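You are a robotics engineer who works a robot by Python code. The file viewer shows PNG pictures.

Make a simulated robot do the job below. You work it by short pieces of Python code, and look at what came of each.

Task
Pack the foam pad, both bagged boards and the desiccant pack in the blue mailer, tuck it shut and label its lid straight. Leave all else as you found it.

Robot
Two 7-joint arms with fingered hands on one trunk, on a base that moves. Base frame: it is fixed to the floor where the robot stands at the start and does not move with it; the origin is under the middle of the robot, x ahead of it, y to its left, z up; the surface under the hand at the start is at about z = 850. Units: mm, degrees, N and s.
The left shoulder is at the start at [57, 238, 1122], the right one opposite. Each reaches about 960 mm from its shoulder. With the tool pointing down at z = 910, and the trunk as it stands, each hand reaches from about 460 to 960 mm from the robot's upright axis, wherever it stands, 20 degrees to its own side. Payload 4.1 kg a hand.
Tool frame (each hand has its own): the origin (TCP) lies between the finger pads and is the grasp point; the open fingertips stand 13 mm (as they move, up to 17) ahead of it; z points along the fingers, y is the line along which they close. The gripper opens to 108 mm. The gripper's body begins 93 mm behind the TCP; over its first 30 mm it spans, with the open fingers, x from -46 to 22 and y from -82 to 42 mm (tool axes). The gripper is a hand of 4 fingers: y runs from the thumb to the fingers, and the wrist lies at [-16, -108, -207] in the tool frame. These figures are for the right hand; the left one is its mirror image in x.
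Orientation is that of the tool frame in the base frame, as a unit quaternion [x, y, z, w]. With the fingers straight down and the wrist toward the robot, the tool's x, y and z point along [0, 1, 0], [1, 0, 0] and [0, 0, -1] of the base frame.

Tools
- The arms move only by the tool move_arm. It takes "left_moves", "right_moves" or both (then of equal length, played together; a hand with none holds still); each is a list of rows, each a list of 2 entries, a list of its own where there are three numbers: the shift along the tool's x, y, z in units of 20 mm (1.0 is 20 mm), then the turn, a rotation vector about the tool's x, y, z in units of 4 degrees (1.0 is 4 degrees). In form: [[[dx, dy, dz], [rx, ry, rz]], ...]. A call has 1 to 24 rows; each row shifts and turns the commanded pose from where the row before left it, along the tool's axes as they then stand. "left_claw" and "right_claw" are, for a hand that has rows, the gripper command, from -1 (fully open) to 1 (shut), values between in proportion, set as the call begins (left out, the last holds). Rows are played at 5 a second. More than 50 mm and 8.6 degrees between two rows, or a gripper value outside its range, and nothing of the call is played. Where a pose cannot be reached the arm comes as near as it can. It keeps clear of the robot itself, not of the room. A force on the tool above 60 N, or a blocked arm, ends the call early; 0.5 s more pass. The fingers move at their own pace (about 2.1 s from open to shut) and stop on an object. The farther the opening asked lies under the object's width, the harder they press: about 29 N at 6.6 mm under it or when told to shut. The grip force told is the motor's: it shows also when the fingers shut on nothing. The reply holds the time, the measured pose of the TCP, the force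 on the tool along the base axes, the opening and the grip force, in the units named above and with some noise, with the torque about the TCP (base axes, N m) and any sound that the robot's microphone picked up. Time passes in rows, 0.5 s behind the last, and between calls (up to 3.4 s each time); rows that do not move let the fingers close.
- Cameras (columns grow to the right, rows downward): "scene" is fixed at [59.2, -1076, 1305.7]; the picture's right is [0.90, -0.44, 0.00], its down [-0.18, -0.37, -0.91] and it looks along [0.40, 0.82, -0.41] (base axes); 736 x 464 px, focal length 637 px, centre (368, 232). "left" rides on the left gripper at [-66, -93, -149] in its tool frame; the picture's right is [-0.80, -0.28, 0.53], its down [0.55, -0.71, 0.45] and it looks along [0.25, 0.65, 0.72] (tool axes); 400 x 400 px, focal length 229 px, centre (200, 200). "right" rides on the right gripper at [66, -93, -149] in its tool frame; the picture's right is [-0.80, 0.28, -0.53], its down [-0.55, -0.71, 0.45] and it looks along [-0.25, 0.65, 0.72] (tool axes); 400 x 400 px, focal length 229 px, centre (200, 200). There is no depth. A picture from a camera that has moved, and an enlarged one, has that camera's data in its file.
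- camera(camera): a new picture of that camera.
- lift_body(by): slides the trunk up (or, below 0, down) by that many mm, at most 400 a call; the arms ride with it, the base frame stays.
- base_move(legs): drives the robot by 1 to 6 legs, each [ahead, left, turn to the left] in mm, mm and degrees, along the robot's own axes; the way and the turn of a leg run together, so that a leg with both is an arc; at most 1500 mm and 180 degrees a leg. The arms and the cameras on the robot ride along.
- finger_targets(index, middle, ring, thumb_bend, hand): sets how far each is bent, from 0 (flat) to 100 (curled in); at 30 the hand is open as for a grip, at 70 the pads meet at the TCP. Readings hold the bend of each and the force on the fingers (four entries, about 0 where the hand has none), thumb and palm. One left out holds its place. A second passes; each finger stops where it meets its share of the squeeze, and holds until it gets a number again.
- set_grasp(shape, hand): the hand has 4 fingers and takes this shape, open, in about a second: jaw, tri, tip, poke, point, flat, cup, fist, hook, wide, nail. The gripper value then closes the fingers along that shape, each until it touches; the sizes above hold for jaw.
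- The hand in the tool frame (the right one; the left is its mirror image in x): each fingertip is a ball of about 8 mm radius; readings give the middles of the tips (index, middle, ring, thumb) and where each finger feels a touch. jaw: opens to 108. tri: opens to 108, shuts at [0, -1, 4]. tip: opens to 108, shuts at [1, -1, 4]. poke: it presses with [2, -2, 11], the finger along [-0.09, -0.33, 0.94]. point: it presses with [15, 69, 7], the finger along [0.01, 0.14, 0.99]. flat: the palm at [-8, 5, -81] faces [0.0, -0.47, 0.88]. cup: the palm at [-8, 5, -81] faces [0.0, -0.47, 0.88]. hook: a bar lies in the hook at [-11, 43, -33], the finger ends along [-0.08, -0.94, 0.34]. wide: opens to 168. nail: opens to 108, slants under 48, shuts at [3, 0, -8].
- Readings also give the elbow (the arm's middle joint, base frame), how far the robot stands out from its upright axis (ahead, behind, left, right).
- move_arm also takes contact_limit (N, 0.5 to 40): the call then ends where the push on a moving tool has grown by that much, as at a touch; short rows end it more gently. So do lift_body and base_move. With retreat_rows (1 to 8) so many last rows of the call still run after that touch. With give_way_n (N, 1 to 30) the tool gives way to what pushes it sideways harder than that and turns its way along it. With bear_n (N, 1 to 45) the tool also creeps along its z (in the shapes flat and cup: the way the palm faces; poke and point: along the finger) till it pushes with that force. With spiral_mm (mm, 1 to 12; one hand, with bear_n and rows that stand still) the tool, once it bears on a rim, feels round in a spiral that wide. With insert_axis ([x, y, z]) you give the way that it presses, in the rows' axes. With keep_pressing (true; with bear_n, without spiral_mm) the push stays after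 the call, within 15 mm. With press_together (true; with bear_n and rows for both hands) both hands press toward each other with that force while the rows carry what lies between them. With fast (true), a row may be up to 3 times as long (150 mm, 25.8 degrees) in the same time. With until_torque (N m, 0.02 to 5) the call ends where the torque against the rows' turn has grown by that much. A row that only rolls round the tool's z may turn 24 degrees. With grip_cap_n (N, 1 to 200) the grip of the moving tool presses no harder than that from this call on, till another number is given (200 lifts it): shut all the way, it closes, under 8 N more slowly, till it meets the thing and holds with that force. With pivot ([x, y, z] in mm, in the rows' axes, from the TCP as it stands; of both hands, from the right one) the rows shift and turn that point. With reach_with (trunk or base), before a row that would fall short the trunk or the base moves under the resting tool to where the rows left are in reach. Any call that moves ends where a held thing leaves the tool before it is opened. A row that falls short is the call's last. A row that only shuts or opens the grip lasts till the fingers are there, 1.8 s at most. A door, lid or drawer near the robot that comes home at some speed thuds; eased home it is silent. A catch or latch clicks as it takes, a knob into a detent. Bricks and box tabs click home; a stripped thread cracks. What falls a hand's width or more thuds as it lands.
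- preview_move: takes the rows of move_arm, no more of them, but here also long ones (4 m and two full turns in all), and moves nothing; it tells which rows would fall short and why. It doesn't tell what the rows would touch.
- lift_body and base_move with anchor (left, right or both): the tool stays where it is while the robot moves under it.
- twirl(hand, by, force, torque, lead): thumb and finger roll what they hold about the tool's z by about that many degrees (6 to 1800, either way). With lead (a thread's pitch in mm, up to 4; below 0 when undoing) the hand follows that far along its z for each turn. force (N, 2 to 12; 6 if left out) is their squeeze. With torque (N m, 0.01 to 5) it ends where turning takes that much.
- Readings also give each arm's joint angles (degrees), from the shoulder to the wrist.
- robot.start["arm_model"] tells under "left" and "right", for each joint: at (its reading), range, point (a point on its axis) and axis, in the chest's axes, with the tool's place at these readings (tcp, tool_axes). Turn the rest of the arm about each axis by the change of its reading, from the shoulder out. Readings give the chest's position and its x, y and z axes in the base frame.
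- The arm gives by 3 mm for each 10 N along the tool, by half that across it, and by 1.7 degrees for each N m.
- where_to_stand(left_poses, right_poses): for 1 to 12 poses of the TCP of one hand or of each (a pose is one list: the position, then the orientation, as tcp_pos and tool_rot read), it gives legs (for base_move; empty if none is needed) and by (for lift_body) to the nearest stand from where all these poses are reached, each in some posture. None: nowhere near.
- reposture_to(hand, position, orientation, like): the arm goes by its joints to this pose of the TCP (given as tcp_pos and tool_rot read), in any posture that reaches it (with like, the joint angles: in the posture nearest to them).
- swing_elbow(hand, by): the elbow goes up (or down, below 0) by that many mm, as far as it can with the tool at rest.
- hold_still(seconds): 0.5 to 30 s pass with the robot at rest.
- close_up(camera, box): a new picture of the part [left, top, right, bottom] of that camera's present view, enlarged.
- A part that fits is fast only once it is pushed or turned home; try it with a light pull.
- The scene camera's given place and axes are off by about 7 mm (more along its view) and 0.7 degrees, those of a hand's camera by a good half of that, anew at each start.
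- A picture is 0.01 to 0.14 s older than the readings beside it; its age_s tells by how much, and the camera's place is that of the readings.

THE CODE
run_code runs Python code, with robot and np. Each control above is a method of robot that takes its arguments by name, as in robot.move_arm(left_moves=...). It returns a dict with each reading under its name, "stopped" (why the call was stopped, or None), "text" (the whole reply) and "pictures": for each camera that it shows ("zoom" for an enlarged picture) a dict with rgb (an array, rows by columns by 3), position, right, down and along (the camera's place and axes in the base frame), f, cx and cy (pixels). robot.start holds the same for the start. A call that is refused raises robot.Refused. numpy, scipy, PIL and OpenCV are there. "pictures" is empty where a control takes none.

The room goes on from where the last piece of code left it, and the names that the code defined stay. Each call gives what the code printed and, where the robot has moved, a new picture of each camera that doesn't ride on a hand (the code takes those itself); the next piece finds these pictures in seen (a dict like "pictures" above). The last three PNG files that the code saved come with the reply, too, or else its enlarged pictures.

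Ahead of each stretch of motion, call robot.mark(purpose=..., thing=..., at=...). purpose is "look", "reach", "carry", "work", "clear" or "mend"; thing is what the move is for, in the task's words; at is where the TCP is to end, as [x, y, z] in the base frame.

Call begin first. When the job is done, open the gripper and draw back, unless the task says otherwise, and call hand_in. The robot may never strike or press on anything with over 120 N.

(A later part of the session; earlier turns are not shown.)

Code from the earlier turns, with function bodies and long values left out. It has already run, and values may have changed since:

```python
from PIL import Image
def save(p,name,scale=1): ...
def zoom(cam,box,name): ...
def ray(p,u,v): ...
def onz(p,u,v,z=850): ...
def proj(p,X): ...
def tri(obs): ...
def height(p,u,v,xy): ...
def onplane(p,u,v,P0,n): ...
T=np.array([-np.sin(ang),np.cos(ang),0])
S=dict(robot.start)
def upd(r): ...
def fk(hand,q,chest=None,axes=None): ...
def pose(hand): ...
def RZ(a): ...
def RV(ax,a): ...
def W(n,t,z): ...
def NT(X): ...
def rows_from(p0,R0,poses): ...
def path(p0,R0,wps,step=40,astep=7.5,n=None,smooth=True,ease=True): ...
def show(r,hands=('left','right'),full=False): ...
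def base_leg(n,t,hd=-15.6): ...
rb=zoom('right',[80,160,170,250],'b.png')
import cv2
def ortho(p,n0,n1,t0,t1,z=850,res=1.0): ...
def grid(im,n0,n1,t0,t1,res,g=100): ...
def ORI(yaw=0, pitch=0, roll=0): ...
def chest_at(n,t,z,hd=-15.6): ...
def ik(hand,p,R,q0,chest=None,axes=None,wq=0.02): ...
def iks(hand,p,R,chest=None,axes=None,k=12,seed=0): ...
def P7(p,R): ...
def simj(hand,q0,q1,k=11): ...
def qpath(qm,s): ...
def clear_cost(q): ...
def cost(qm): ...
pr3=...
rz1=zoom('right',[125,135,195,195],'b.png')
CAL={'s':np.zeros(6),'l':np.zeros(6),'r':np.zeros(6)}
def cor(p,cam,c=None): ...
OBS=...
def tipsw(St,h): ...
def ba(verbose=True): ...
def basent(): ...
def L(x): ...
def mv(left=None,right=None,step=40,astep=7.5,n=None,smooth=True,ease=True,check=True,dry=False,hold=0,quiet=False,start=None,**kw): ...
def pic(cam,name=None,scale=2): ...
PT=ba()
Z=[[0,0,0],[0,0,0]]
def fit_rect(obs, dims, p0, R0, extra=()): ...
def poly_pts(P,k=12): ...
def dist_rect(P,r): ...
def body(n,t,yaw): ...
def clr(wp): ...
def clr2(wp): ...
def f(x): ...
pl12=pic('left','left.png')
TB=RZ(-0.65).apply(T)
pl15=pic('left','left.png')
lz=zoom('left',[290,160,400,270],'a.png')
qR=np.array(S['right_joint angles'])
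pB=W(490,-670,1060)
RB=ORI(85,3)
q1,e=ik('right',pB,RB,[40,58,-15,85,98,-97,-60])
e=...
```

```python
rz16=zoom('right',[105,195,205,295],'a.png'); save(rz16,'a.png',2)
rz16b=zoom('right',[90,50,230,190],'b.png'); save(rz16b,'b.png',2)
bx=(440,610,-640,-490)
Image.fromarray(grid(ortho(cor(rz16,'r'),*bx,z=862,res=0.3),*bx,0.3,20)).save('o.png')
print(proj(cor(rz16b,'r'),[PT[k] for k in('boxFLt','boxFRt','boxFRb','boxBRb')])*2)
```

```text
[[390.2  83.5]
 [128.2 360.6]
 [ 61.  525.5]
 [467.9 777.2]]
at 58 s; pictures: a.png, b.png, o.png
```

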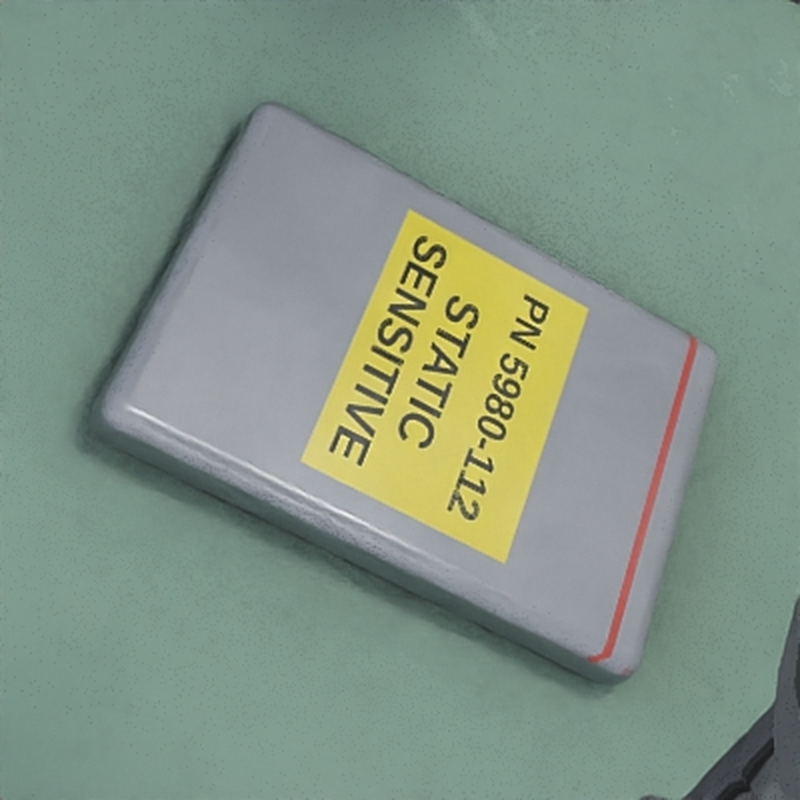

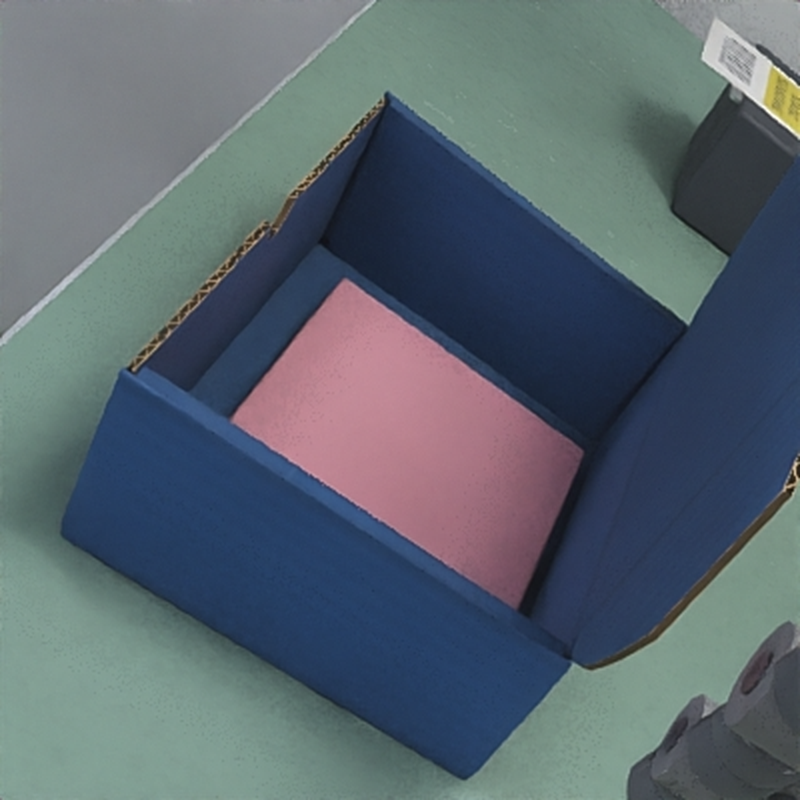

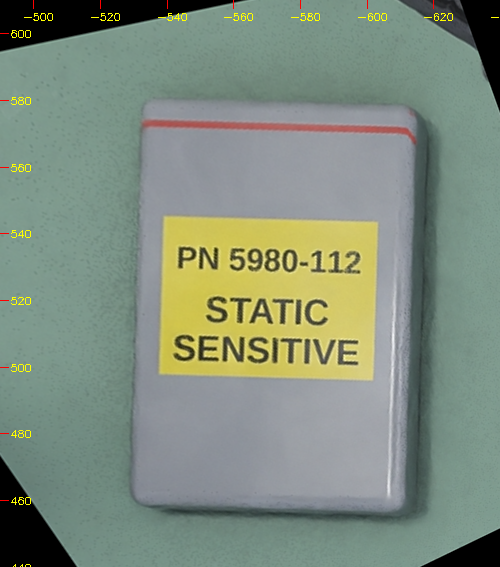

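```python
OBS['b1y1'][1]+=[('r',rz16,408/2,209/2),('l',lz,331/2,446/2)]; OBS['b1y2'][1]+=[('r',rz16,588/2,307/2),('l',lz,210/2,314/2)]
OBS['b1y3']=(None,[('r',rz16,301/2,462/2),('l',lz,654/2,350/2),('r',rb,466/2,468/2)]); OBS['b1y4']=(None,[('r',rz16,507/2,564/2),('l',lz,498/2,227/2),('r',rb,545/2,346/2)])
OBS['boxFLt'][1].append(('r',rz16b,387/2,92/2)); OBS['boxFRt'][1].append(('r',rz16b,123/2,370/2)); OBS['boxFRb'][1].append(('r',rz16b,60/2,533/2)); OBS['boxBRb'][1].append(('r',rz16b,465/2,781/2))
OBS['labNR'][1].append(('r',rz16b,701/2,60/2)); OBS['labNL'][1].append(('r',rz16b,714/2,17/2)); OBS['dispNRb'][1].append(('r',rz16b,671/2,210/2))
PT=ba(False); print({k:np.round(v,2).tolist() for k,v in CAL.items()})
for k in ['b1y1','b1y2','b1y3','b1y4','boxFLt','boxFRt','boxFRb','boxBRb','boxBLb','boxFLb','labNR','labNL']: print(k,NT(PT[k]))
c1=np.mean([NT(PT['b1y%d'%i]) for i in (1,2,3,4)],0); print(c1)
RB=ORI(88.5); g=np.array([c1[0]-2-7,c1[1]])
r=mv(right=[(W(g[0]-4,g[1]-25,950),RB),(W(g[0],g[1],880),RB)],step=30,right_claw=-0.83)
print(S['right_fingertips'],NT(tipsw(S,'right')))
```

```text
Traceback (most recent call last):
  File "code48", line 2, in <module>
    OBS['b1y1'][1]+=[('r',rz16,408/2,209/2),('l',lz,331/2,446/2)]; OBS['b1y2'][1]+=[('r',rz16,588/2,307/2),('l',lz,210/2,314/2)]
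    ~~~~~~~~~~~^^^
TypeError: 'tuple' object does not support item assignment
at 58 s; pictures: none, as the robot has not moved
```

```python
print(len(OBS['b1y1'][1]))
OBS['b1y2'][1].extend([('r',rz16,588/2,307/2),('l',lz,210/2,314/2)])
OBS['b1y3']=(None,[('r',rz16,301/2,462/2),('l',lz,654/2,350/2),('r',rb,466/2,468/2)]); OBS['b1y4']=(None,[('r',rz16,507/2,564/2),('l',lz,498/2,227/2),('r',rb,545/2,346/2)])
OBS['boxFLt'][1].append(('r',rz16b,387/2,92/2)); OBS['boxFRt'][1].append(('r',rz16b,123/2,370/2)); OBS['boxFRb'][1].append(('r',rz16b,60/2,533/2)); OBS['boxBRb'][1].append(('r',rz16b,465/2,781/2))
OBS['labNR'][1].append(('r',rz16b,701/2,60/2)); OBS['labNL'][1].append(('r',rz16b,714/2,17/2)); OBS['dispNRb'][1].append(('r',rz16b,671/2,210/2))
ZT0,ZTS=850.7,0.7
PT=ba(False); print({k:np.round(v,2).tolist() for k,v in CAL.items()})
for k in ['b1y1','b1y2','b1y3','b1y4','boxFLt','boxFRt','boxFRb','boxBRb','boxBLb','boxFLb','labNR','labNL']: print(k,NT(PT[k]))
c1=np.mean([NT(PT['b1y%d'%i]) for i in (1,2,3,4)],0); print(c1)
RB=ORI(88.5); g=np.array([c1[0]-2-7,c1[1]])
assert abs(g[0]-511)<5 and abs(g[1]+570)<4
r=mv(right=[(W(g[0]-4,g[1]-25,950),RB),(W(g[0],g[1],880),RB)],step=30,right_claw=-0.83)
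print(S['right_fingertips'],NT(tipsw(S,'right')))
```

```text
4
{'s': [-1.69, -6.09, 8.68, 0.61, 0.13, 0.4], 'l': [0.59, 1.17, -7.3, 0.58, -0.13, 0.0], 'r': [-1.58, 3.51, 1.8, 0.09, 0.35, -0.17]}
b1y1 [ 499.  -536.9  861.8]
b1y2 [ 546.3 -538.5  862.1]
b1y3 [ 497.4 -601.8  862. ]
b1y4 [ 544.5 -603.1  862.7]
boxFLt [ 348.1 -185.5  924.4]
boxFRt [ 345.5 -432.6  925.7]
boxFRb [ 345.5 -431.7  850.2]
boxBRb [ 505.1 -435.3  850.8]
boxBLb [ 507.6 -185.2  851.1]
boxFLb [ 347.8 -185.3  850.6]
labNR [463.  100.8 923.5]
labNL [459.8 177.8 923.5]
[ 521.8 -570.1  862.2]
t 60.9 stopped: None
  > right joints allow a turn about the tool's z of: [270.0, -120.0]
right NT [ 512.  -569.6  880.1] F(nt) [-0.5 -0.5  0. ] w 100.5 gf 0.1 ff [0.0, 0.1, 0.0, 0.0, 0.0, 0.0] q [37.6, 45.7, -21.9, 78.3, 88.8, -87.7, -67.8] elb [ 181.9 -704.3 1077.7]
[[7.9, 56.5, 5.2], [-9.8, 55.7, 5.0], [-27.1, 58.2, -0.3], [-6.8, -56.4, 3.4]] [[ 505.6 -512.9  875.1]
 [ 523.3 -514.1  875.3]
 [ 540.7 -512.1  880.5]
 [ 517.3 -626.1  876.5]]
at 61 s; pictures: scene
```

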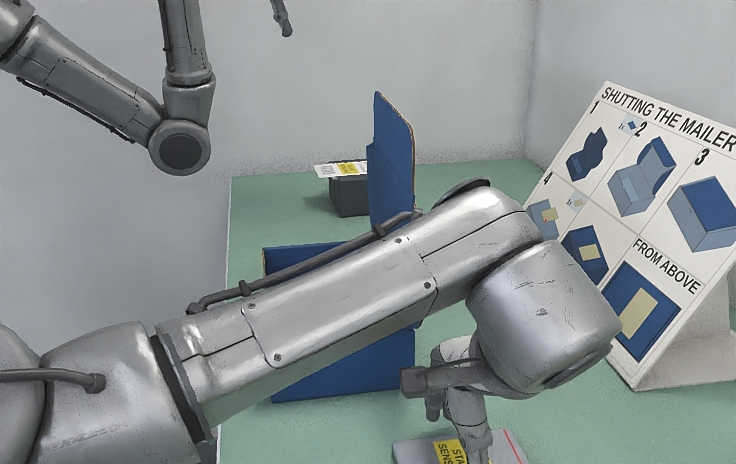

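```python
p,R=pose('right'); RB=ORI(88.5,0,6)
r=mv(right=[(W(512,-570,871),RB),(W(512,-570,861),RB)],n=4,ease=False,contact_limit=3); print(NT(tipsw(S,'right')))
if NT(tipsw(S,'right'))[:,2].min()<861:
    r=upd(robot.move_arm(right_moves=[Z]*5,right_claw=-0.38,grip_cap_n=8,bear_n=2)); show(r,['right']); print(NT(tipsw(S,'right')),S['right_fingertips'],S['right_bend'])
    print([l for l in r['text'].split('\n') if 'touch' in l])
pr17=pic('right','right.png')
```

```text
t 62.7 stopped: stopped in row 4 (right hand): the force on the tool changed by as much as was asked; the commanded pose now lies on the row's line, as far along as the tool got
  > right joints allow a turn about the tool's z of: [250.0, -60.0]
  > stopped in row 4 (right hand): the force on the tool changed by as much as was asked; the commanded pose now lies on the row's line, as far along as the tool got
right NT [ 513.6 -572.2  865.4] F(nt) [ 0.2  0.5 -0.2] w 100.6 gf 0.0 ff [0.0, 0.1, 0.0, 0.1, 0.0, 0.0] q [41.0, 43.5, -24.0, 70.1, 89.6, -91.2, -69.0] elb [ 199.3 -689.9 1084.1]
[[ 506.7 -515.5  861.1]
 [ 525.4 -515.   860.5]
 [ 542.2 -514.7  862.9]
 [ 518.4 -628.7  861.3]]
t 65.0 stopped: None
  > right joints allow a turn about the tool's z of: [250.0, -50.0]
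right NT [ 511.8 -570.8  865. ] F(nt) [-0.1  0.7  2.5] w 81.9 gf 8.3 ff [2.6, 4.7, 1.4, 0.1, 6.3, 0.0] q [40.9, 43.5, -23.9, 70.2, 89.7, -91.1, -69.0] elb [ 198.3 -689.1 1080.1]
[[ 504.3 -522.2  860.7]
 [ 522.7 -522.4  859.6]
 [ 540.4 -522.9  862.2]
 [ 515.8 -619.1  861.4]] [[8.3, 48.4, 5.2], [-10.1, 48.6, 4.5], [-27.5, 48.6, 0.1], [-5.5, -48.2, 3.0]] [39.0, 40.0, 40.0, 40.0]
['right_touch: [[8.7, 43.4, 5.7], [-11.7, 45.8, 7.5], [-27.1, 43.2, -0.3], [-5.9, -42.5, 2.7]]']
at 65 s; pictures: scene, right.png
```

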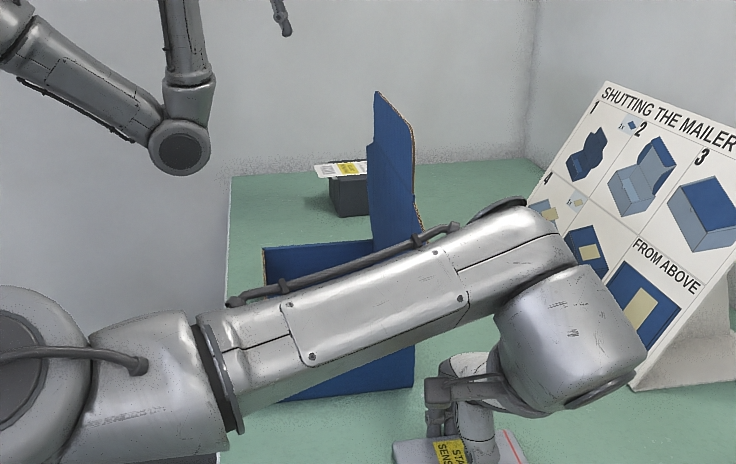

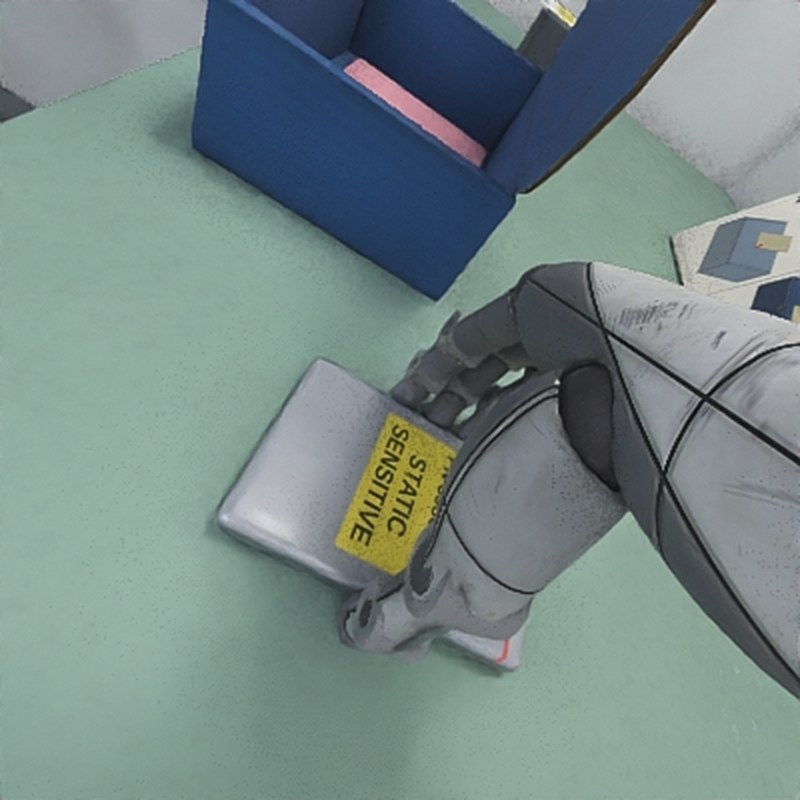

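```python
x,Rm,pts=fk('right',S['right_joint angles']); print(NT(pts[4:]))
zs=cor(seen['scene'],'s')
for uv in [(647,348),(625,290),(560,235)]:
    print([NT(onplane(zs,*uv,pts[5]+dt*T,T)) for dt in (-40,0,40)])
p,R=pose('right'); board1_T=R.inv().apply(W(519.8,-570.5,856.5)-p); board1_R=R.inv()*ORI(88.5)
robot.mark(purpose='carry',thing='bagged board',at=L(W(423,-266,878)))
R1=ORI(89.3,0,2)
r=mv(right=[(p+[0,0,14],R),(W(470,-575,915),ORI(89,0,4)),(W(415,-520,955),R1),(W(410,-400,958),R1),(W(414,-275,952),R1)],step=32)
print(S['right_fingertips'],[l for l in r['text'].split('\n') if 'touch' in l])
pr18=pic('right','right.png')
```

```text
[[ 312.3 -685.8 1078.2]
 [ 545.9 -679.3 1070.2]
 [ 542.5 -646.  1026.4]]
[array([ 573.9, -719.3, 1084. ]), array([ 605.2, -679.3, 1053.2]), array([ 636.5, -639.3, 1022.5])]
[array([ 551.8, -719.3, 1126.8]), array([ 580. , -679.3, 1102. ]), array([ 608.3, -639.3, 1077.1])]
[array([ 506.6, -719.3, 1165.7]), array([ 528.6, -679.3, 1146.2]), array([ 550.6, -639.3, 1126.7])]
t 69.1 stopped: None
  > right joints allow a turn about the tool's z of: [100.0, -170.0]
right NT [ 414.9 -274.9  950.2] F(nt) [-0.5 -0.4 -0.6] w 81.4 gf 8.1 ff [2.5, 2.3, 1.7, 0.0, 6.7, 0.0] q [41.2, 31.4, -35.5, 112.4, 74.1, -85.0, -22.5] elb [ 213.1 -613.6 1039.4]
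[[8.3, 48.4, 5.2], [-10.1, 48.6, 4.5], [-27.1, 47.3, 0.0], [-5.2, -48.4, 3.3]] ['right_touch: [[7.2, 42.7, 5.2], [-10.1, 42.7, 3.5], [-27.4, 43.4, -0.3], [-5.8, -42.3, 3.1]]']
at 69 s; pictures: scene, right.png
```

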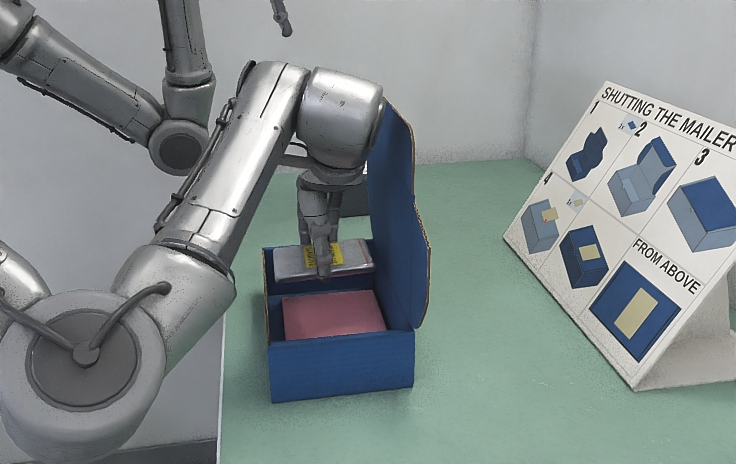

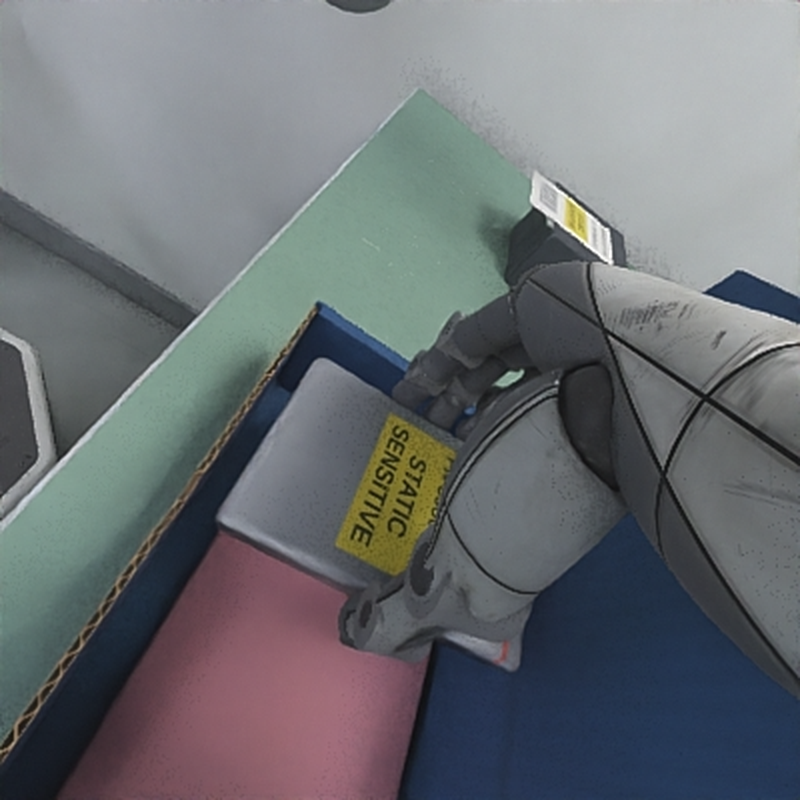

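```python
R1=ORI(89.3,0,1)
r=mv(right=[(W(417,-268,925),R1),(W(417.5,-268,892),R1)],step=20,quiet=True)
r=mv(right=[(W(417.5,-268,878),R1)],n=3,ease=False,contact_limit=2)
print(NT(tipsw(S,'right')),[l for l in r['text'].split('\n') if 'touch' in l])
pr19=pic('right','right.png')
```

```text
t 71.5 stopped: None
  > right joints allow a turn about the tool's z of: [130.0, -170.0]
right NT [ 419.2 -267.5  878.5] F(nt) [ 0.7  0.4 -0.3] w 83.8 gf 7.9 ff [2.6, 2.6, 1.2, 0.0, 6.2, 0.0] q [36.7, 29.3, -39.7, 107.4, 68.3, -78.5, -29.1] elb [ 191.8 -609.2 1011.6]
[[ 411.2 -219.   873.5]
 [ 428.3 -219.4  875.3]
 [ 446.7 -218.8  878.5]
 [ 424.3 -315.3  875.5]] ['right_touch: [[8.2, 43.2, 5.6], [-8.9, 42.5, 3.5], [-26.6, 42.7, 0.0], [-5.8, -42.0, 3.4]]']
at 71 s; pictures: scene, right.png
```

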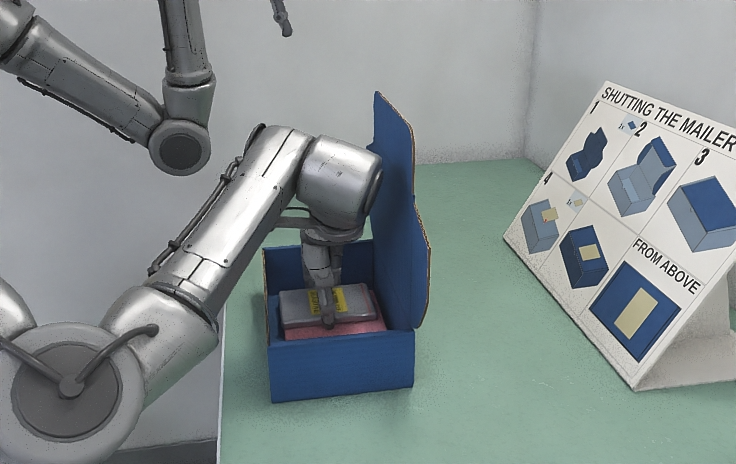

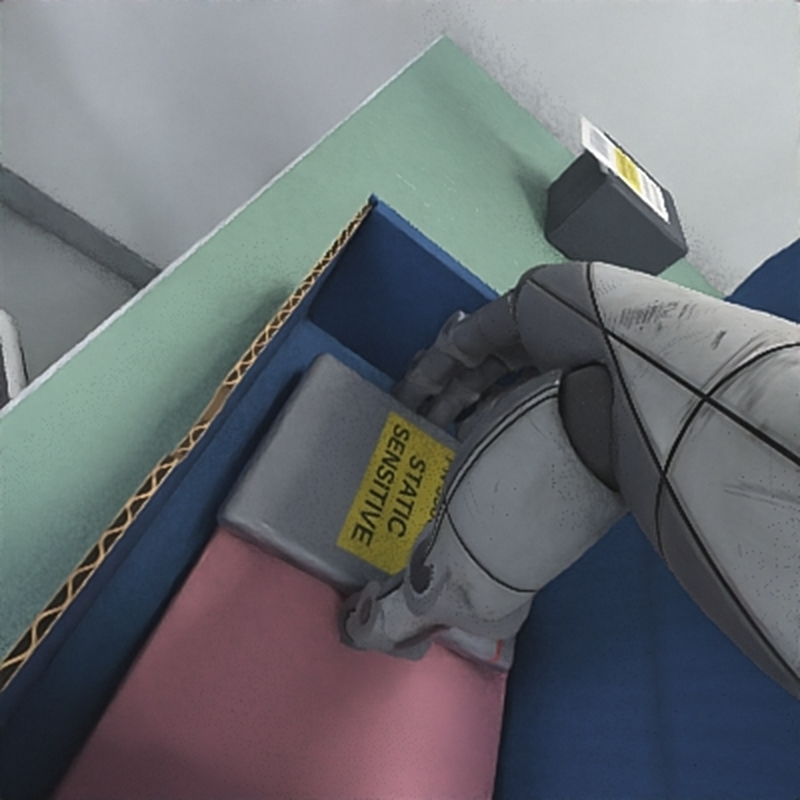

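```python
p,R=pose('right')
robot.mark(purpose='clear',thing='bagged board',at=L(W(405,-300,975)))
rows=[Z,Z]+rows_from(p,R,[(p+W(0,0,10),R),(p+W(-2,-2,32),R),(p+W(-6,-8,62),R),(p+W(-10,-25,90),R)])
r=upd(robot.move_arm(right_moves=rows,right_claw=-0.68)); show(r,['right'])
pr20=pic('right','right.png')
robot.mark(purpose='reach',thing='second bagged board',at=L(W(775,-1130,865)))
r=mv(right=[(W(390,-420,995),ORI(86,0,1)),(W(378,-650,1005),ORI(80,0,3)),(W(371,-850,1000),ORI(75,0,6))],step=45,right_claw=-0.85)
```

```text
t 73.9 stopped: None
  > right joints allow a turn about the tool's z of: [100.0, -170.0]
right NT [ 409.2 -294.6  968.6] F(nt) [ 0.2  0.9 -0.1] w 91.6 gf 0.1 ff [0.0, 0.0, 0.0, 0.0, 0.0, 0.1] q [40.1, 34.3, -33.0, 116.5, 75.6, -85.6, -22.2] elb [ 208.  -636.  1045.4]
t 77.9 stopped: None
  > right joints allow a turn about the tool's z of: [230.0, -100.0]
right NT [ 368.  -850.2  999.4] F(nt) [ 1.3  0.3 -0.2] w 100.1 gf 0.1 ff [0.1, 0.0, 0.1, 0.0, 0.0, 0.1] q [23.9, 71.4, -1.8, 70.1, 106.0, -103.9, -74.7] elb [  62.1 -818.  1176.8]
at 78 s; pictures: scene, right.png
```

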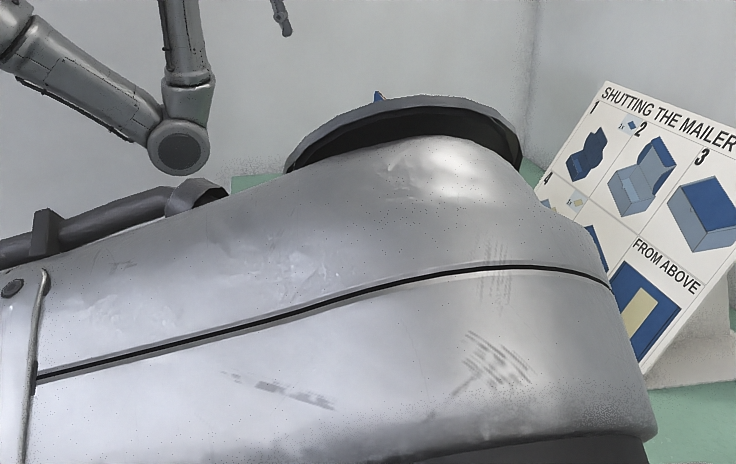

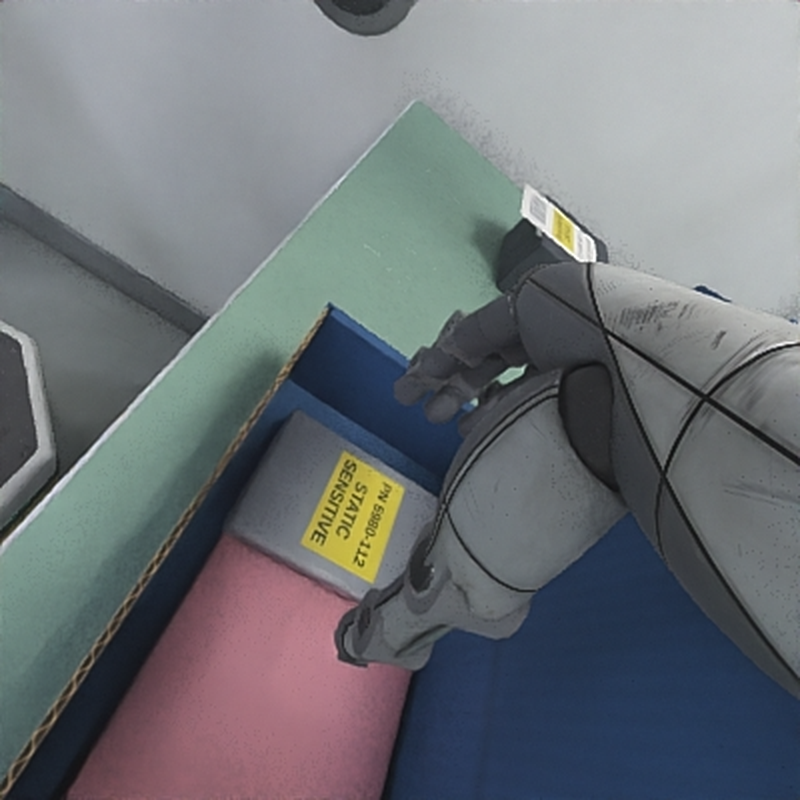

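```python
rc3=cor(pr3,'r'); print(NT(onz(rc3,415/2,353/2,851)),NT(onz(rc3,458/2,220/2,1113)),NT(onz(rc3,379/2,297/2,851)))
print([NT(onz(cor(rz1,'r'),u/2,v/2,863)) for u,v in [(277,323),(437,337),(490,447),(331,435)]])
print(NT(onz(cor(pl12,'l'),612/2,272/2,0)))
leg=base_leg(120,-660,-0.6); print(leg)
r=upd(robot.base_move(legs=[leg])); show(r); print(basent())
pr21=pic('right','right.png')
```

```text
[  754.3 -1401.6   851. ] [  889.8 -1389.2  1113. ] [  928.6 -1391.3   851. ]
[array([  812.4, -1102.5,   863. ]), array([  815.5, -1168.9,   863. ]), array([  766.1, -1167. ,   863. ]), array([  764.9, -1102.2,   863. ])]
[ 358.4 -931.3    0. ]
[200.96303293488685, -464.9725398088173, 14.9]
t 81.3 stopped: None
left NT [ 639.8 -285.5 1225.8] F(nt) [-0.2  0.  -0.3] w 104.7 gf 0.1 ff [0.0, 0.0, 0.0, 0.0, 0.0, 0.0] q [41.2, 17.1, 7.7, 138.7, 30.2, -108.6, 12.1] elb [ 381.6 -260.9 1020.4]
right NT [  773.  -1131.3   998.5] F(nt) [-0.4 -0.2 -0.9] w 100.1 gf 0.2 ff [0.0, 0.0, 0.0, 0.0, 0.1, 0.0] q [24.1, 71.3, -1.9, 69.8, 105.9, -103.9, -74.8] elb [  466.8 -1179.4  1173.7]
(array([ 118.1, -665.2]), -0.4)
at 81 s; pictures: scene, right.png
```

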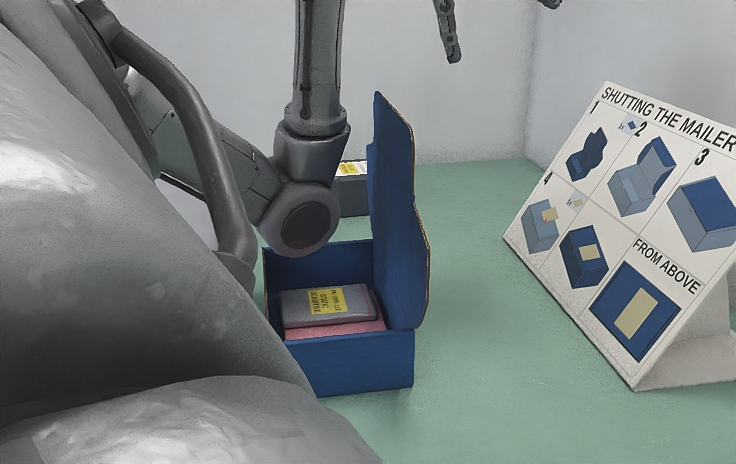

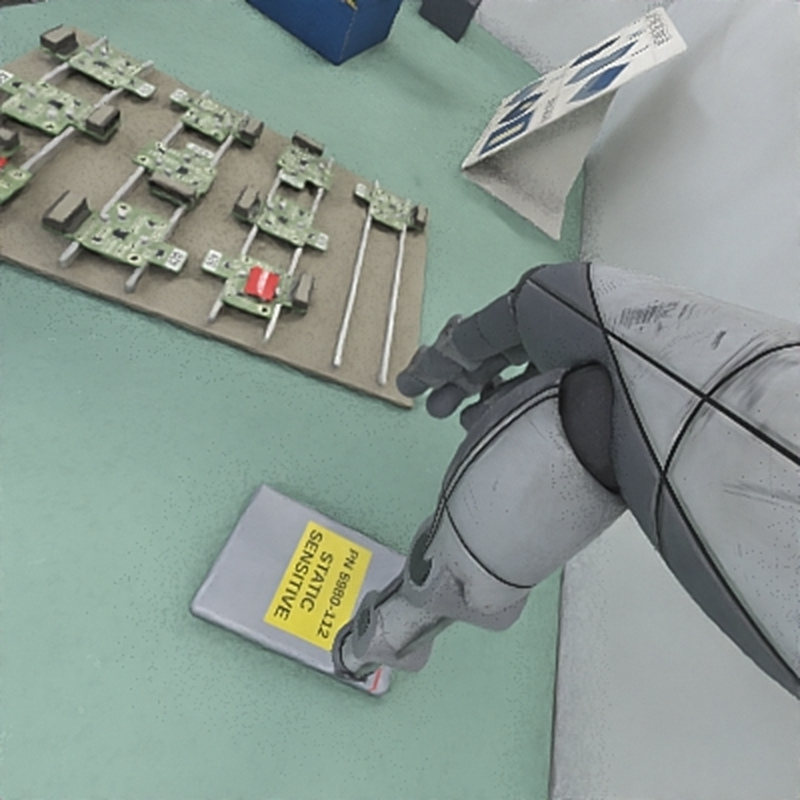

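```python
rz21=zoom('right',[85,230,215,360],'a.png')
bx=(700,880,-1210,-1050)
Image.fromarray(grid(ortho(cor(rz21,'r'),*bx,z=862.2,res=0.3),*bx,0.3,20)).save('o.png')
rc=cor(pr20,'r'); print('b1 label',[NT(onz(rc,u/2,v/2,875.5)) for u,v in [(344,450),(405,488),(373,584),(302,546)]])
print('b1 corners',[NT(onz(rc,u/2,v/2,873)) for u,v in [(297,409),(224,529)]])
```

```text
b1 label [array([ 407.1, -233.1,  875.5]), array([ 455.1, -233.5,  875.5]), array([ 454.3, -298.6,  875.5]), array([ 407.8, -298.7,  875.5])]
b1 corners [array([ 369.3, -223.9,  873. ]), array([ 368. , -308.7,  873. ])]
at 81 s; pictures: a.png, o.png
```

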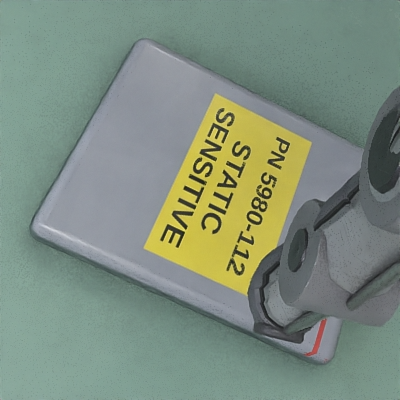

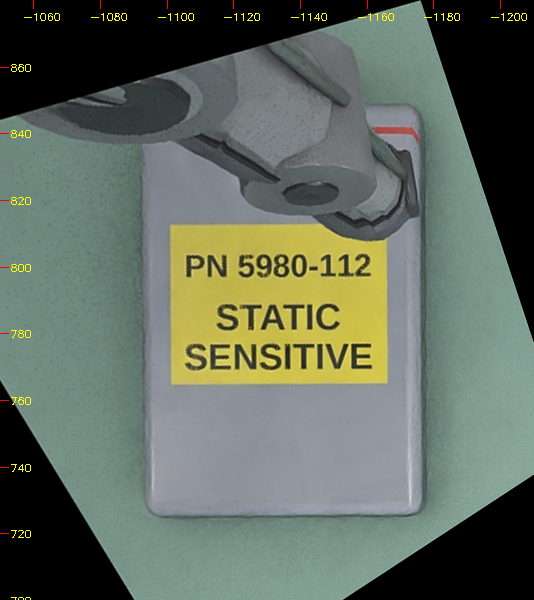

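```python
RB=ORI(90.3,0,6)
robot.mark(purpose='reach',thing='second bagged board',at=L(W(779,-1133.5,865)))
r=mv(right=[(W(779,-1133.5,876),RB)],step=28); print(NT(tipsw(S,'right')))
p,R=pose('right'); assert np.linalg.norm(NT(p)[:2]-[779,-1133.5])<4.5
r=mv(right=[(W(779,-1133.5,861),RB)],n=3,ease=False,contact_limit=3); print(NT(tipsw(S,'right')))
if NT(tipsw(S,'right'))[:,2].min()<861.5:
    r=upd(robot.move_arm(right_moves=[Z]*5,right_claw=-0.38,grip_cap_n=8,bear_n=2)); show(r,['right']); print(NT(tipsw(S,'right')),S['right_fingertips'],S['right_bend'])
    print([l for l in r['text'].split('\n') if 'touch' in l])
pr22=pic('right','right.png'); print(S['chest position'],NT(S['left_elbow']))
```

```text
t 83.2 stopped: None
  > right joints allow a turn about the tool's z of: [240.0, -40.0]
right NT [  775.8 -1133.2   875.6] F(nt) [0.6 0.7 0. ] w 100.1 gf 0.1 ff [0.0, 0.0, 0.0, 0.1, 0.0, 0.1] q [24.6, 62.3, -6.8, 58.8, 97.1, -98.0, -86.6] elb [  481.3 -1149.3  1122.6]
[[  766.7 -1075.4   871.2]
 [  784.1 -1076.6   871. ]
 [  802.2 -1075.3   872.7]
 [  782.6 -1190.1   872.5]]
t 84.6 stopped: stopped in row 3 (right hand): the force on the tool changed by as much as was asked; the commanded pose now lies on the row's line, as far along as the tool got
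  > right joints allow a turn about the tool's z of: [180.0, -30.0]
  > stopped in row 3 (right hand): the force on the tool changed by as much as was asked; the commanded pose now lies on the row's line, as far along as the tool got
right NT [  779.3 -1135.6   864.7] F(nt) [0.2 0.7 0.4] w 100.2 gf 0.1 ff [0.0, 0.2, 0.0, 0.0, 0.0, 0.0] q [25.8, 61.2, -7.6, 55.8, 96.0, -97.8, -88.6] elb [  489.3 -1142.9  1120.4]
[[  770.2 -1077.7   860.4]
 [  788.8 -1076.8   859.1]
 [  805.7 -1077.7   861.9]
 [  786.1 -1192.5   861.5]]
t 87.1 stopped: None
  > right joints allow a turn about the tool's z of: [180.0, -30.0]
right NT [  778.8 -1135.2   864.5] F(nt) [ 1.2 -0.3  2.6] w 81.0 gf 8.3 ff [3.9, 4.4, 1.2, 0.0, 8.0, 0.1] q [25.7, 61.2, -7.4, 56.0, 96.1, -97.7, -88.5] elb [  486.3 -1142.   1121.2]
[[  770.2 -1087.    860.2]
 [  788.3 -1086.5   859.4]
 [  805.8 -1085.5   861.9]
 [  783.4 -1183.    861. ]] [[8.0, 48.2, 5.3], [-10.1, 48.7, 4.1], [-27.2, 49.7, -0.2], [-4.9, -47.8, 2.9]] [40.0, 40.0, 40.0, 41.0]
['right_touch: [[7.9, 43.2, 4.8], [-12.0, 44.9, 7.0], [-27.0, 43.3, -0.5], [-5.3, -41.4, 3.5]]']
[-57.8, -672.8, 1266.2] [ 381.6 -260.9 1020.4]
at 87 s; pictures: scene, right.png
```

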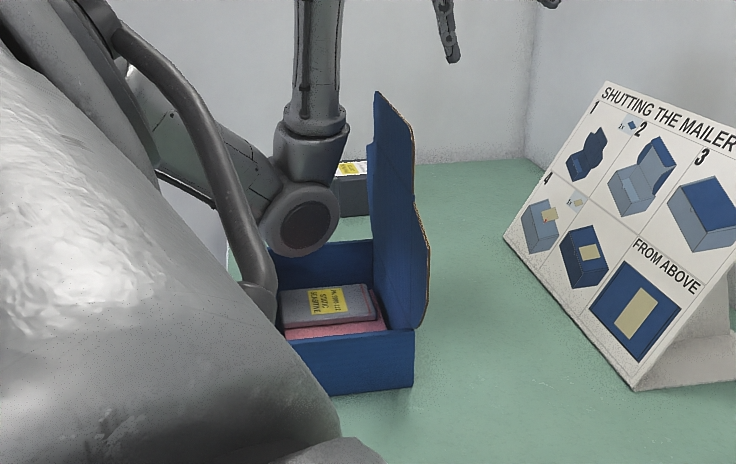

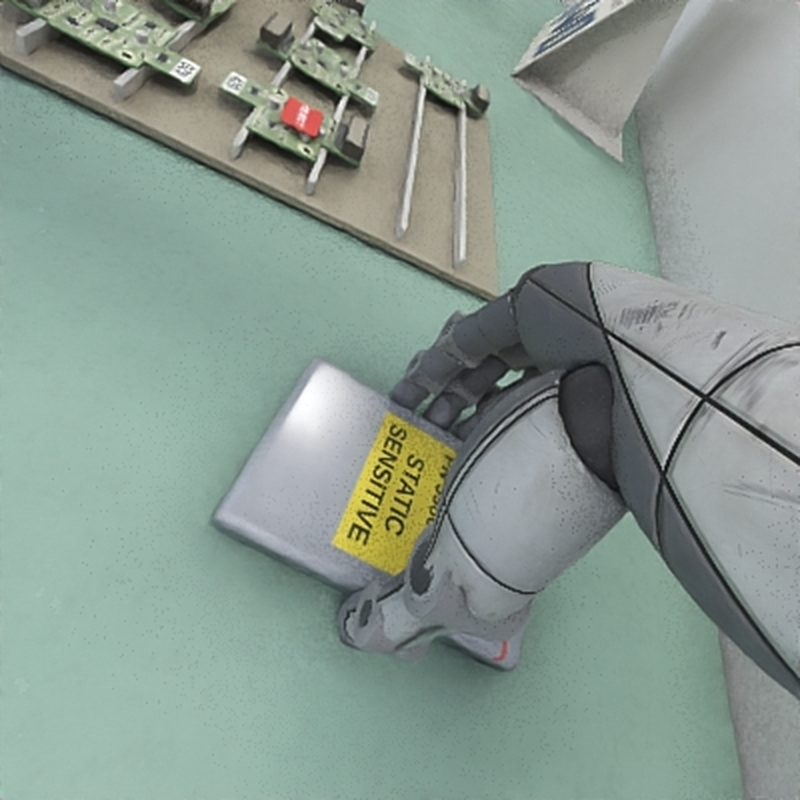

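```python
p,R=pose('right')
robot.mark(purpose='carry',thing='second bagged board',at=L(W(418,-360,880)))
r=mv(right=[(p+[0,0,14],R),(W(772,-1110,955),R)],step=25)
print(S['right_fingertips'],[l for l in r['text'].split('\n') if 'touch' in l])
if S['right_grip_width']>78 and min(S['right_finger forces'][:3])>0.5:
    r=upd(robot.base_move(legs=[base_leg(-140,-310,-16.2)])); show(r); print(basent())
    print(S['right_fingertips'],[l for l in r['text'].split('\n') if 'touch' in l])
pr23=pic('right','right.png')
```

```text
t 88.6 stopped: None
  > right joints allow a turn about the tool's z of: [220.0, -100.0]
right NT [  772.8 -1108.5   954.9] F(nt) [-0.6 -0.2 -0.1] w 79.0 gf 8.2 ff [3.9, 2.4, 1.2, 0.1, 7.6, 0.0] q [22.1, 67.0, -1.9, 72.1, 102.2, -100.6, -74.6] elb [  469.2 -1172.4  1145.3]
[[8.7, 48.3, 3.9], [-10.1, 48.7, 4.1], [-27.2, 49.7, -0.2], [-5.3, -48.0, 2.1]] ['right_touch: [[8.6, 43.0, 3.5], [-9.8, 42.7, 4.3], [-27.8, 43.2, 0.0], [-5.0, -42.1, 2.5]]']
t 91.9 stopped: None
left NT [ 463.7  -81.  1225.9] F(nt) [1.2 0.  0.4] w 104.7 gf 0.1 ff [0.0, 0.0, 0.0, 0.0, 0.0, 0.0] q [41.1, 17.1, 7.7, 138.7, 30.1, -108.6, 12.1] elb [ 224.1   12.4 1016. ]
right NT [ 374.  -909.6  954. ] F(nt) [ 0.1  0.  -0.6] w 81.8 gf 7.5 ff [3.6, 2.7, 1.4, 0.0, 7.8, 0.1] q [22.1, 66.9, -1.9, 71.9, 102.2, -100.7, -74.7] elb [  60.7 -888.9 1143.9]
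(array([-140.8, -303.2]), -15.9)
[[9.3, 48.9, 4.3], [-10.1, 48.7, 4.1], [-27.2, 49.7, -0.2], [-4.7, -48.4, 2.7]] ['right_touch: [[8.8, 43.0, 4.3], [-10.7, 42.5, 3.7], [-27.2, 43.2, -0.4], [-4.9, -42.1, 3.9]]']
at 92 s; pictures: scene, right.png
```

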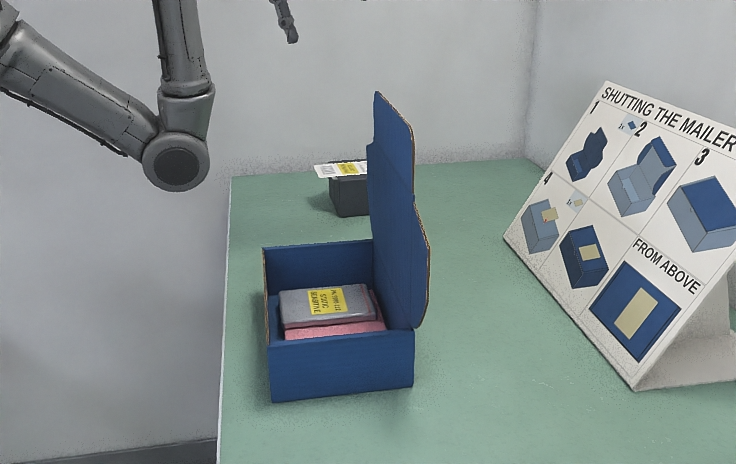

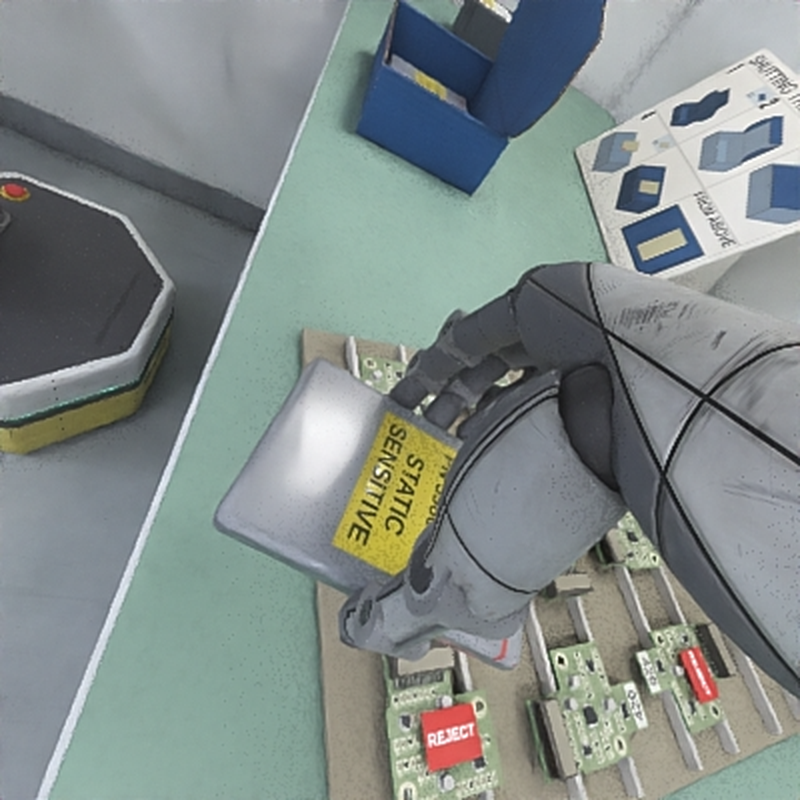

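```python
R1=ORI(89.5,9,1)
r=mv(right=[(W(395,-700,965),ORI(80,2,4)),(W(408,-480,965),ORI(88,7,1)),(W(414,-354,950),R1)],step=42)
print(S['right_fingertips'],[l for l in r['text'].split('\n') if 'touch' in l])
pr24=pic('right','right.png')
bx=(330,520,-450,-170)
Image.fromarray(np.vstack([grid(ortho(cor(pl15,'l'),*bx,z=863.7,res=0.35),*bx,0.35,20),grid(ortho(cor(pl15,'l'),*bx,z=925,res=0.35),*bx,0.35,20)])).save('o.png')
def vortho(p,P0,ax,w0,w1,z0,z1,res=0.4):
    ws=np.arange(w1,w0,-res); zz=np.arange(z1,z0,-res); Zg,Wg=np.meshgrid(zz,ws,indexing='ij')
    X=np.array(P0)*[1,1,0]+Wg[...,None]*ax+Zg[...,None]*np.array([0,0,1.])
    uv=proj(p,X).astype(np.float32); uv[((X-p['position'])@p['along'])<=0]=-100
    return grid(cv2.remap(np.asarray(p['rgb']).astype(np.uint8),uv[...,0]-0.5,uv[...,1]-0.5,cv2.INTER_CUBIC),z0,z1,w0,w1,res,20)
im=vortho(cor(pl15,'l'),W(503.3,-309,0),TB,-190,60,900,1160,0.35)
Image.fromarray(np.clip(im.astype(float)*1.5,0,255).astype(np.uint8)).save('o2.png')
```

```text
t 96.2 stopped: None
  > right joints allow a turn about the tool's z of: [110.0, -170.0]
right NT [ 411.1 -354.9  948.7] F(nt) [-0.1 -0.7 -0.8] w 80.6 gf 7.4 ff [3.5, 2.7, 1.4, 0.0, 7.6, 0.1] q [35.8, 31.8, -31.1, 113.8, 77.0, -79.2, -28.7] elb [ 185.6 -706.3 1017.3]
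[[9.0, 48.0, 3.2], [-10.1, 48.7, 4.1], [-27.2, 49.7, -0.2], [-4.7, -48.4, 2.7]] ['right_touch: [[9.3, 42.5, 3.8], [-9.8, 43.4, 3.5], [-27.4, 43.3, -0.1], [-4.8, -41.6, 2.8]]']
at 96 s; pictures: scene, right.png, o.png, o2.png
```

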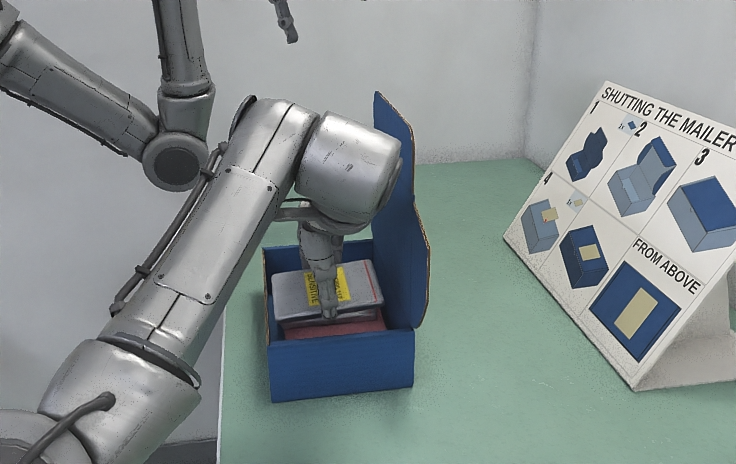

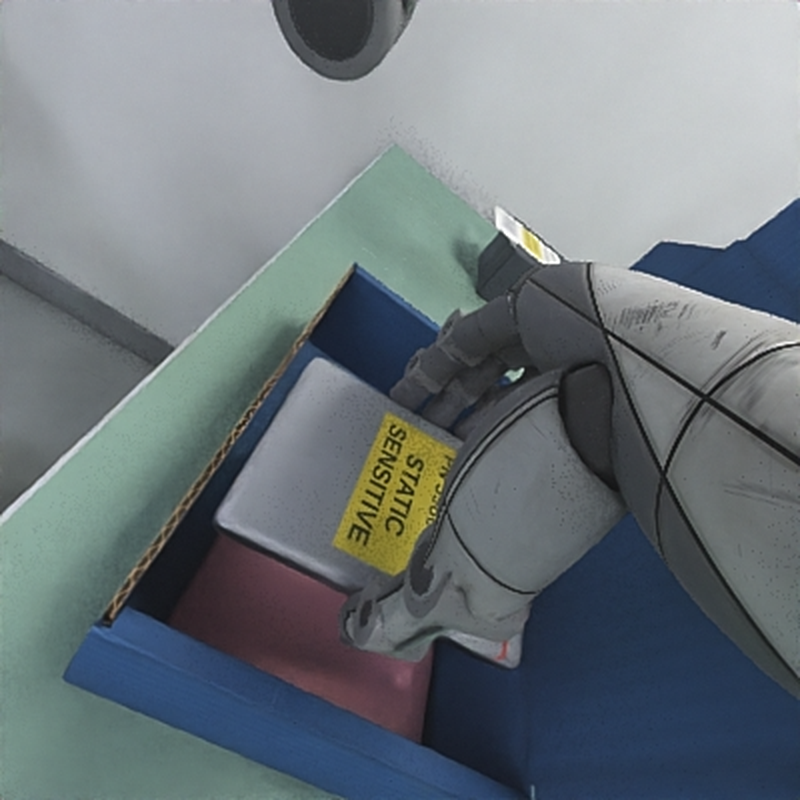

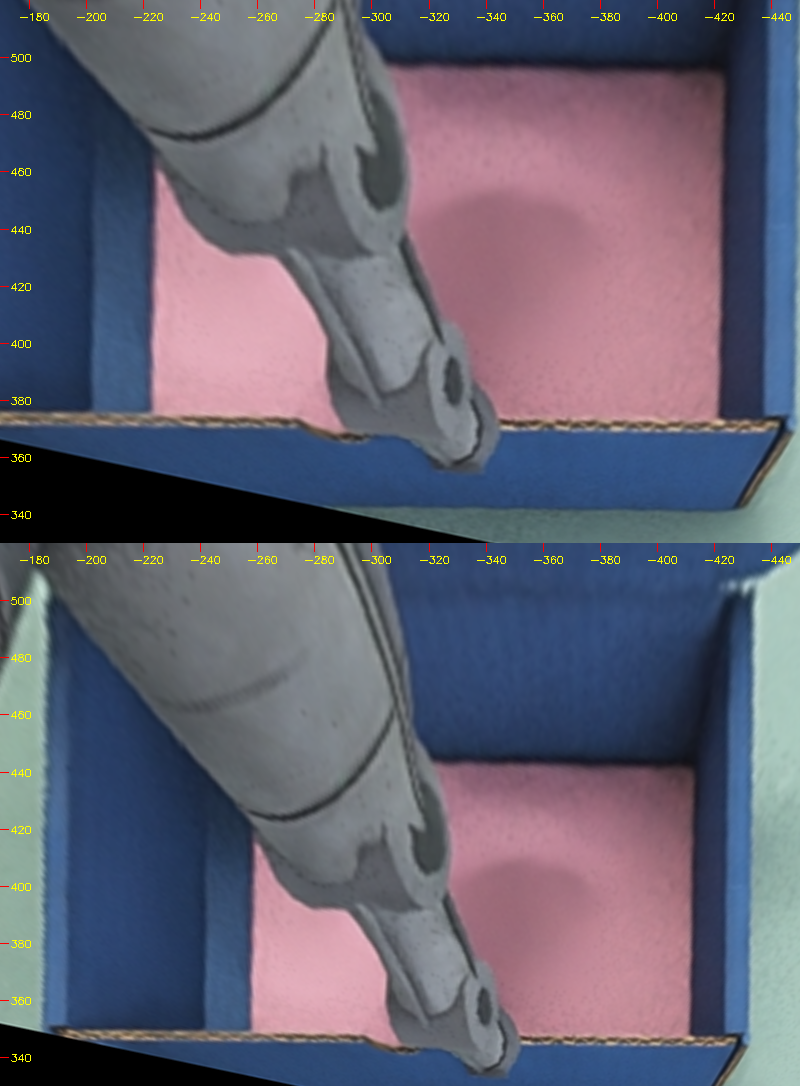

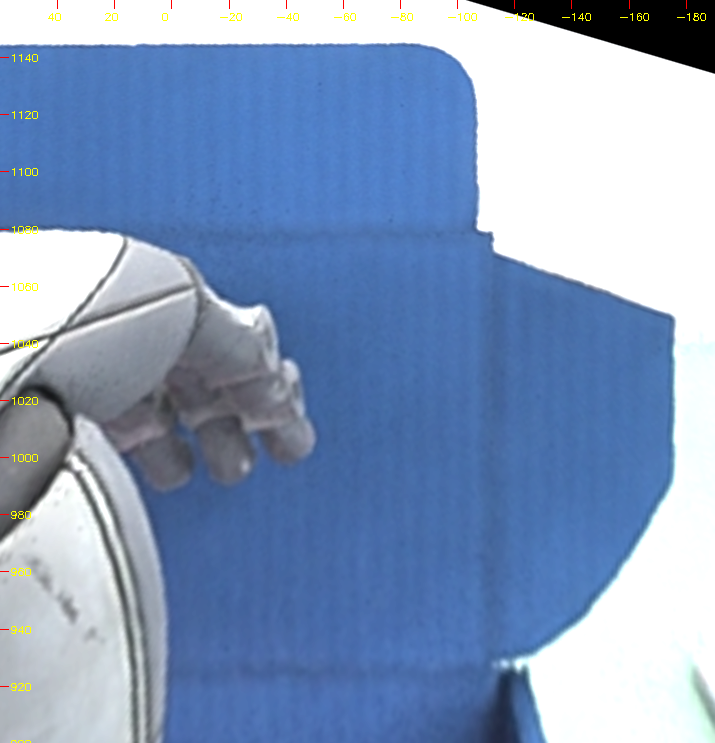

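```python
r=mv(right=[(W(415.5,-354,925),R1),(W(416.5,-354,896),R1)],step=20,quiet=True)
r=mv(right=[(W(416.5,-354,885),R1)],n=3,ease=False,contact_limit=2)
print(NT(tipsw(S,'right')),[l for l in r['text'].split('\n') if 'touch' in l])
pr25=pic('right','right.png')
```

```text
t 98.6 stopped: None
  > right joints allow a turn about the tool's z of: [130.0, -170.0]
right NT [ 415.2 -353.2  885.3] F(nt) [0.3 0.7 0.9] w 80.4 gf 8.7 ff [3.8, 2.4, 2.0, 0.1, 7.9, 0.0] q [32.4, 30.0, -34.2, 107.9, 74.1, -74.9, -35.2] elb [ 167.2 -700.8 1000.5]
[[ 406.2 -304.7  888.4]
 [ 425.8 -304.5  888.5]
 [ 443.  -305.1  891.9]
 [ 419.8 -400.1  874.6]] ['right_touch: [[9.0, 43.2, 5.2], [-9.7, 42.9, 3.7], [-27.4, 42.1, -0.8], [-5.1, -42.2, 3.2]]']
at 99 s; pictures: scene, right.png
```

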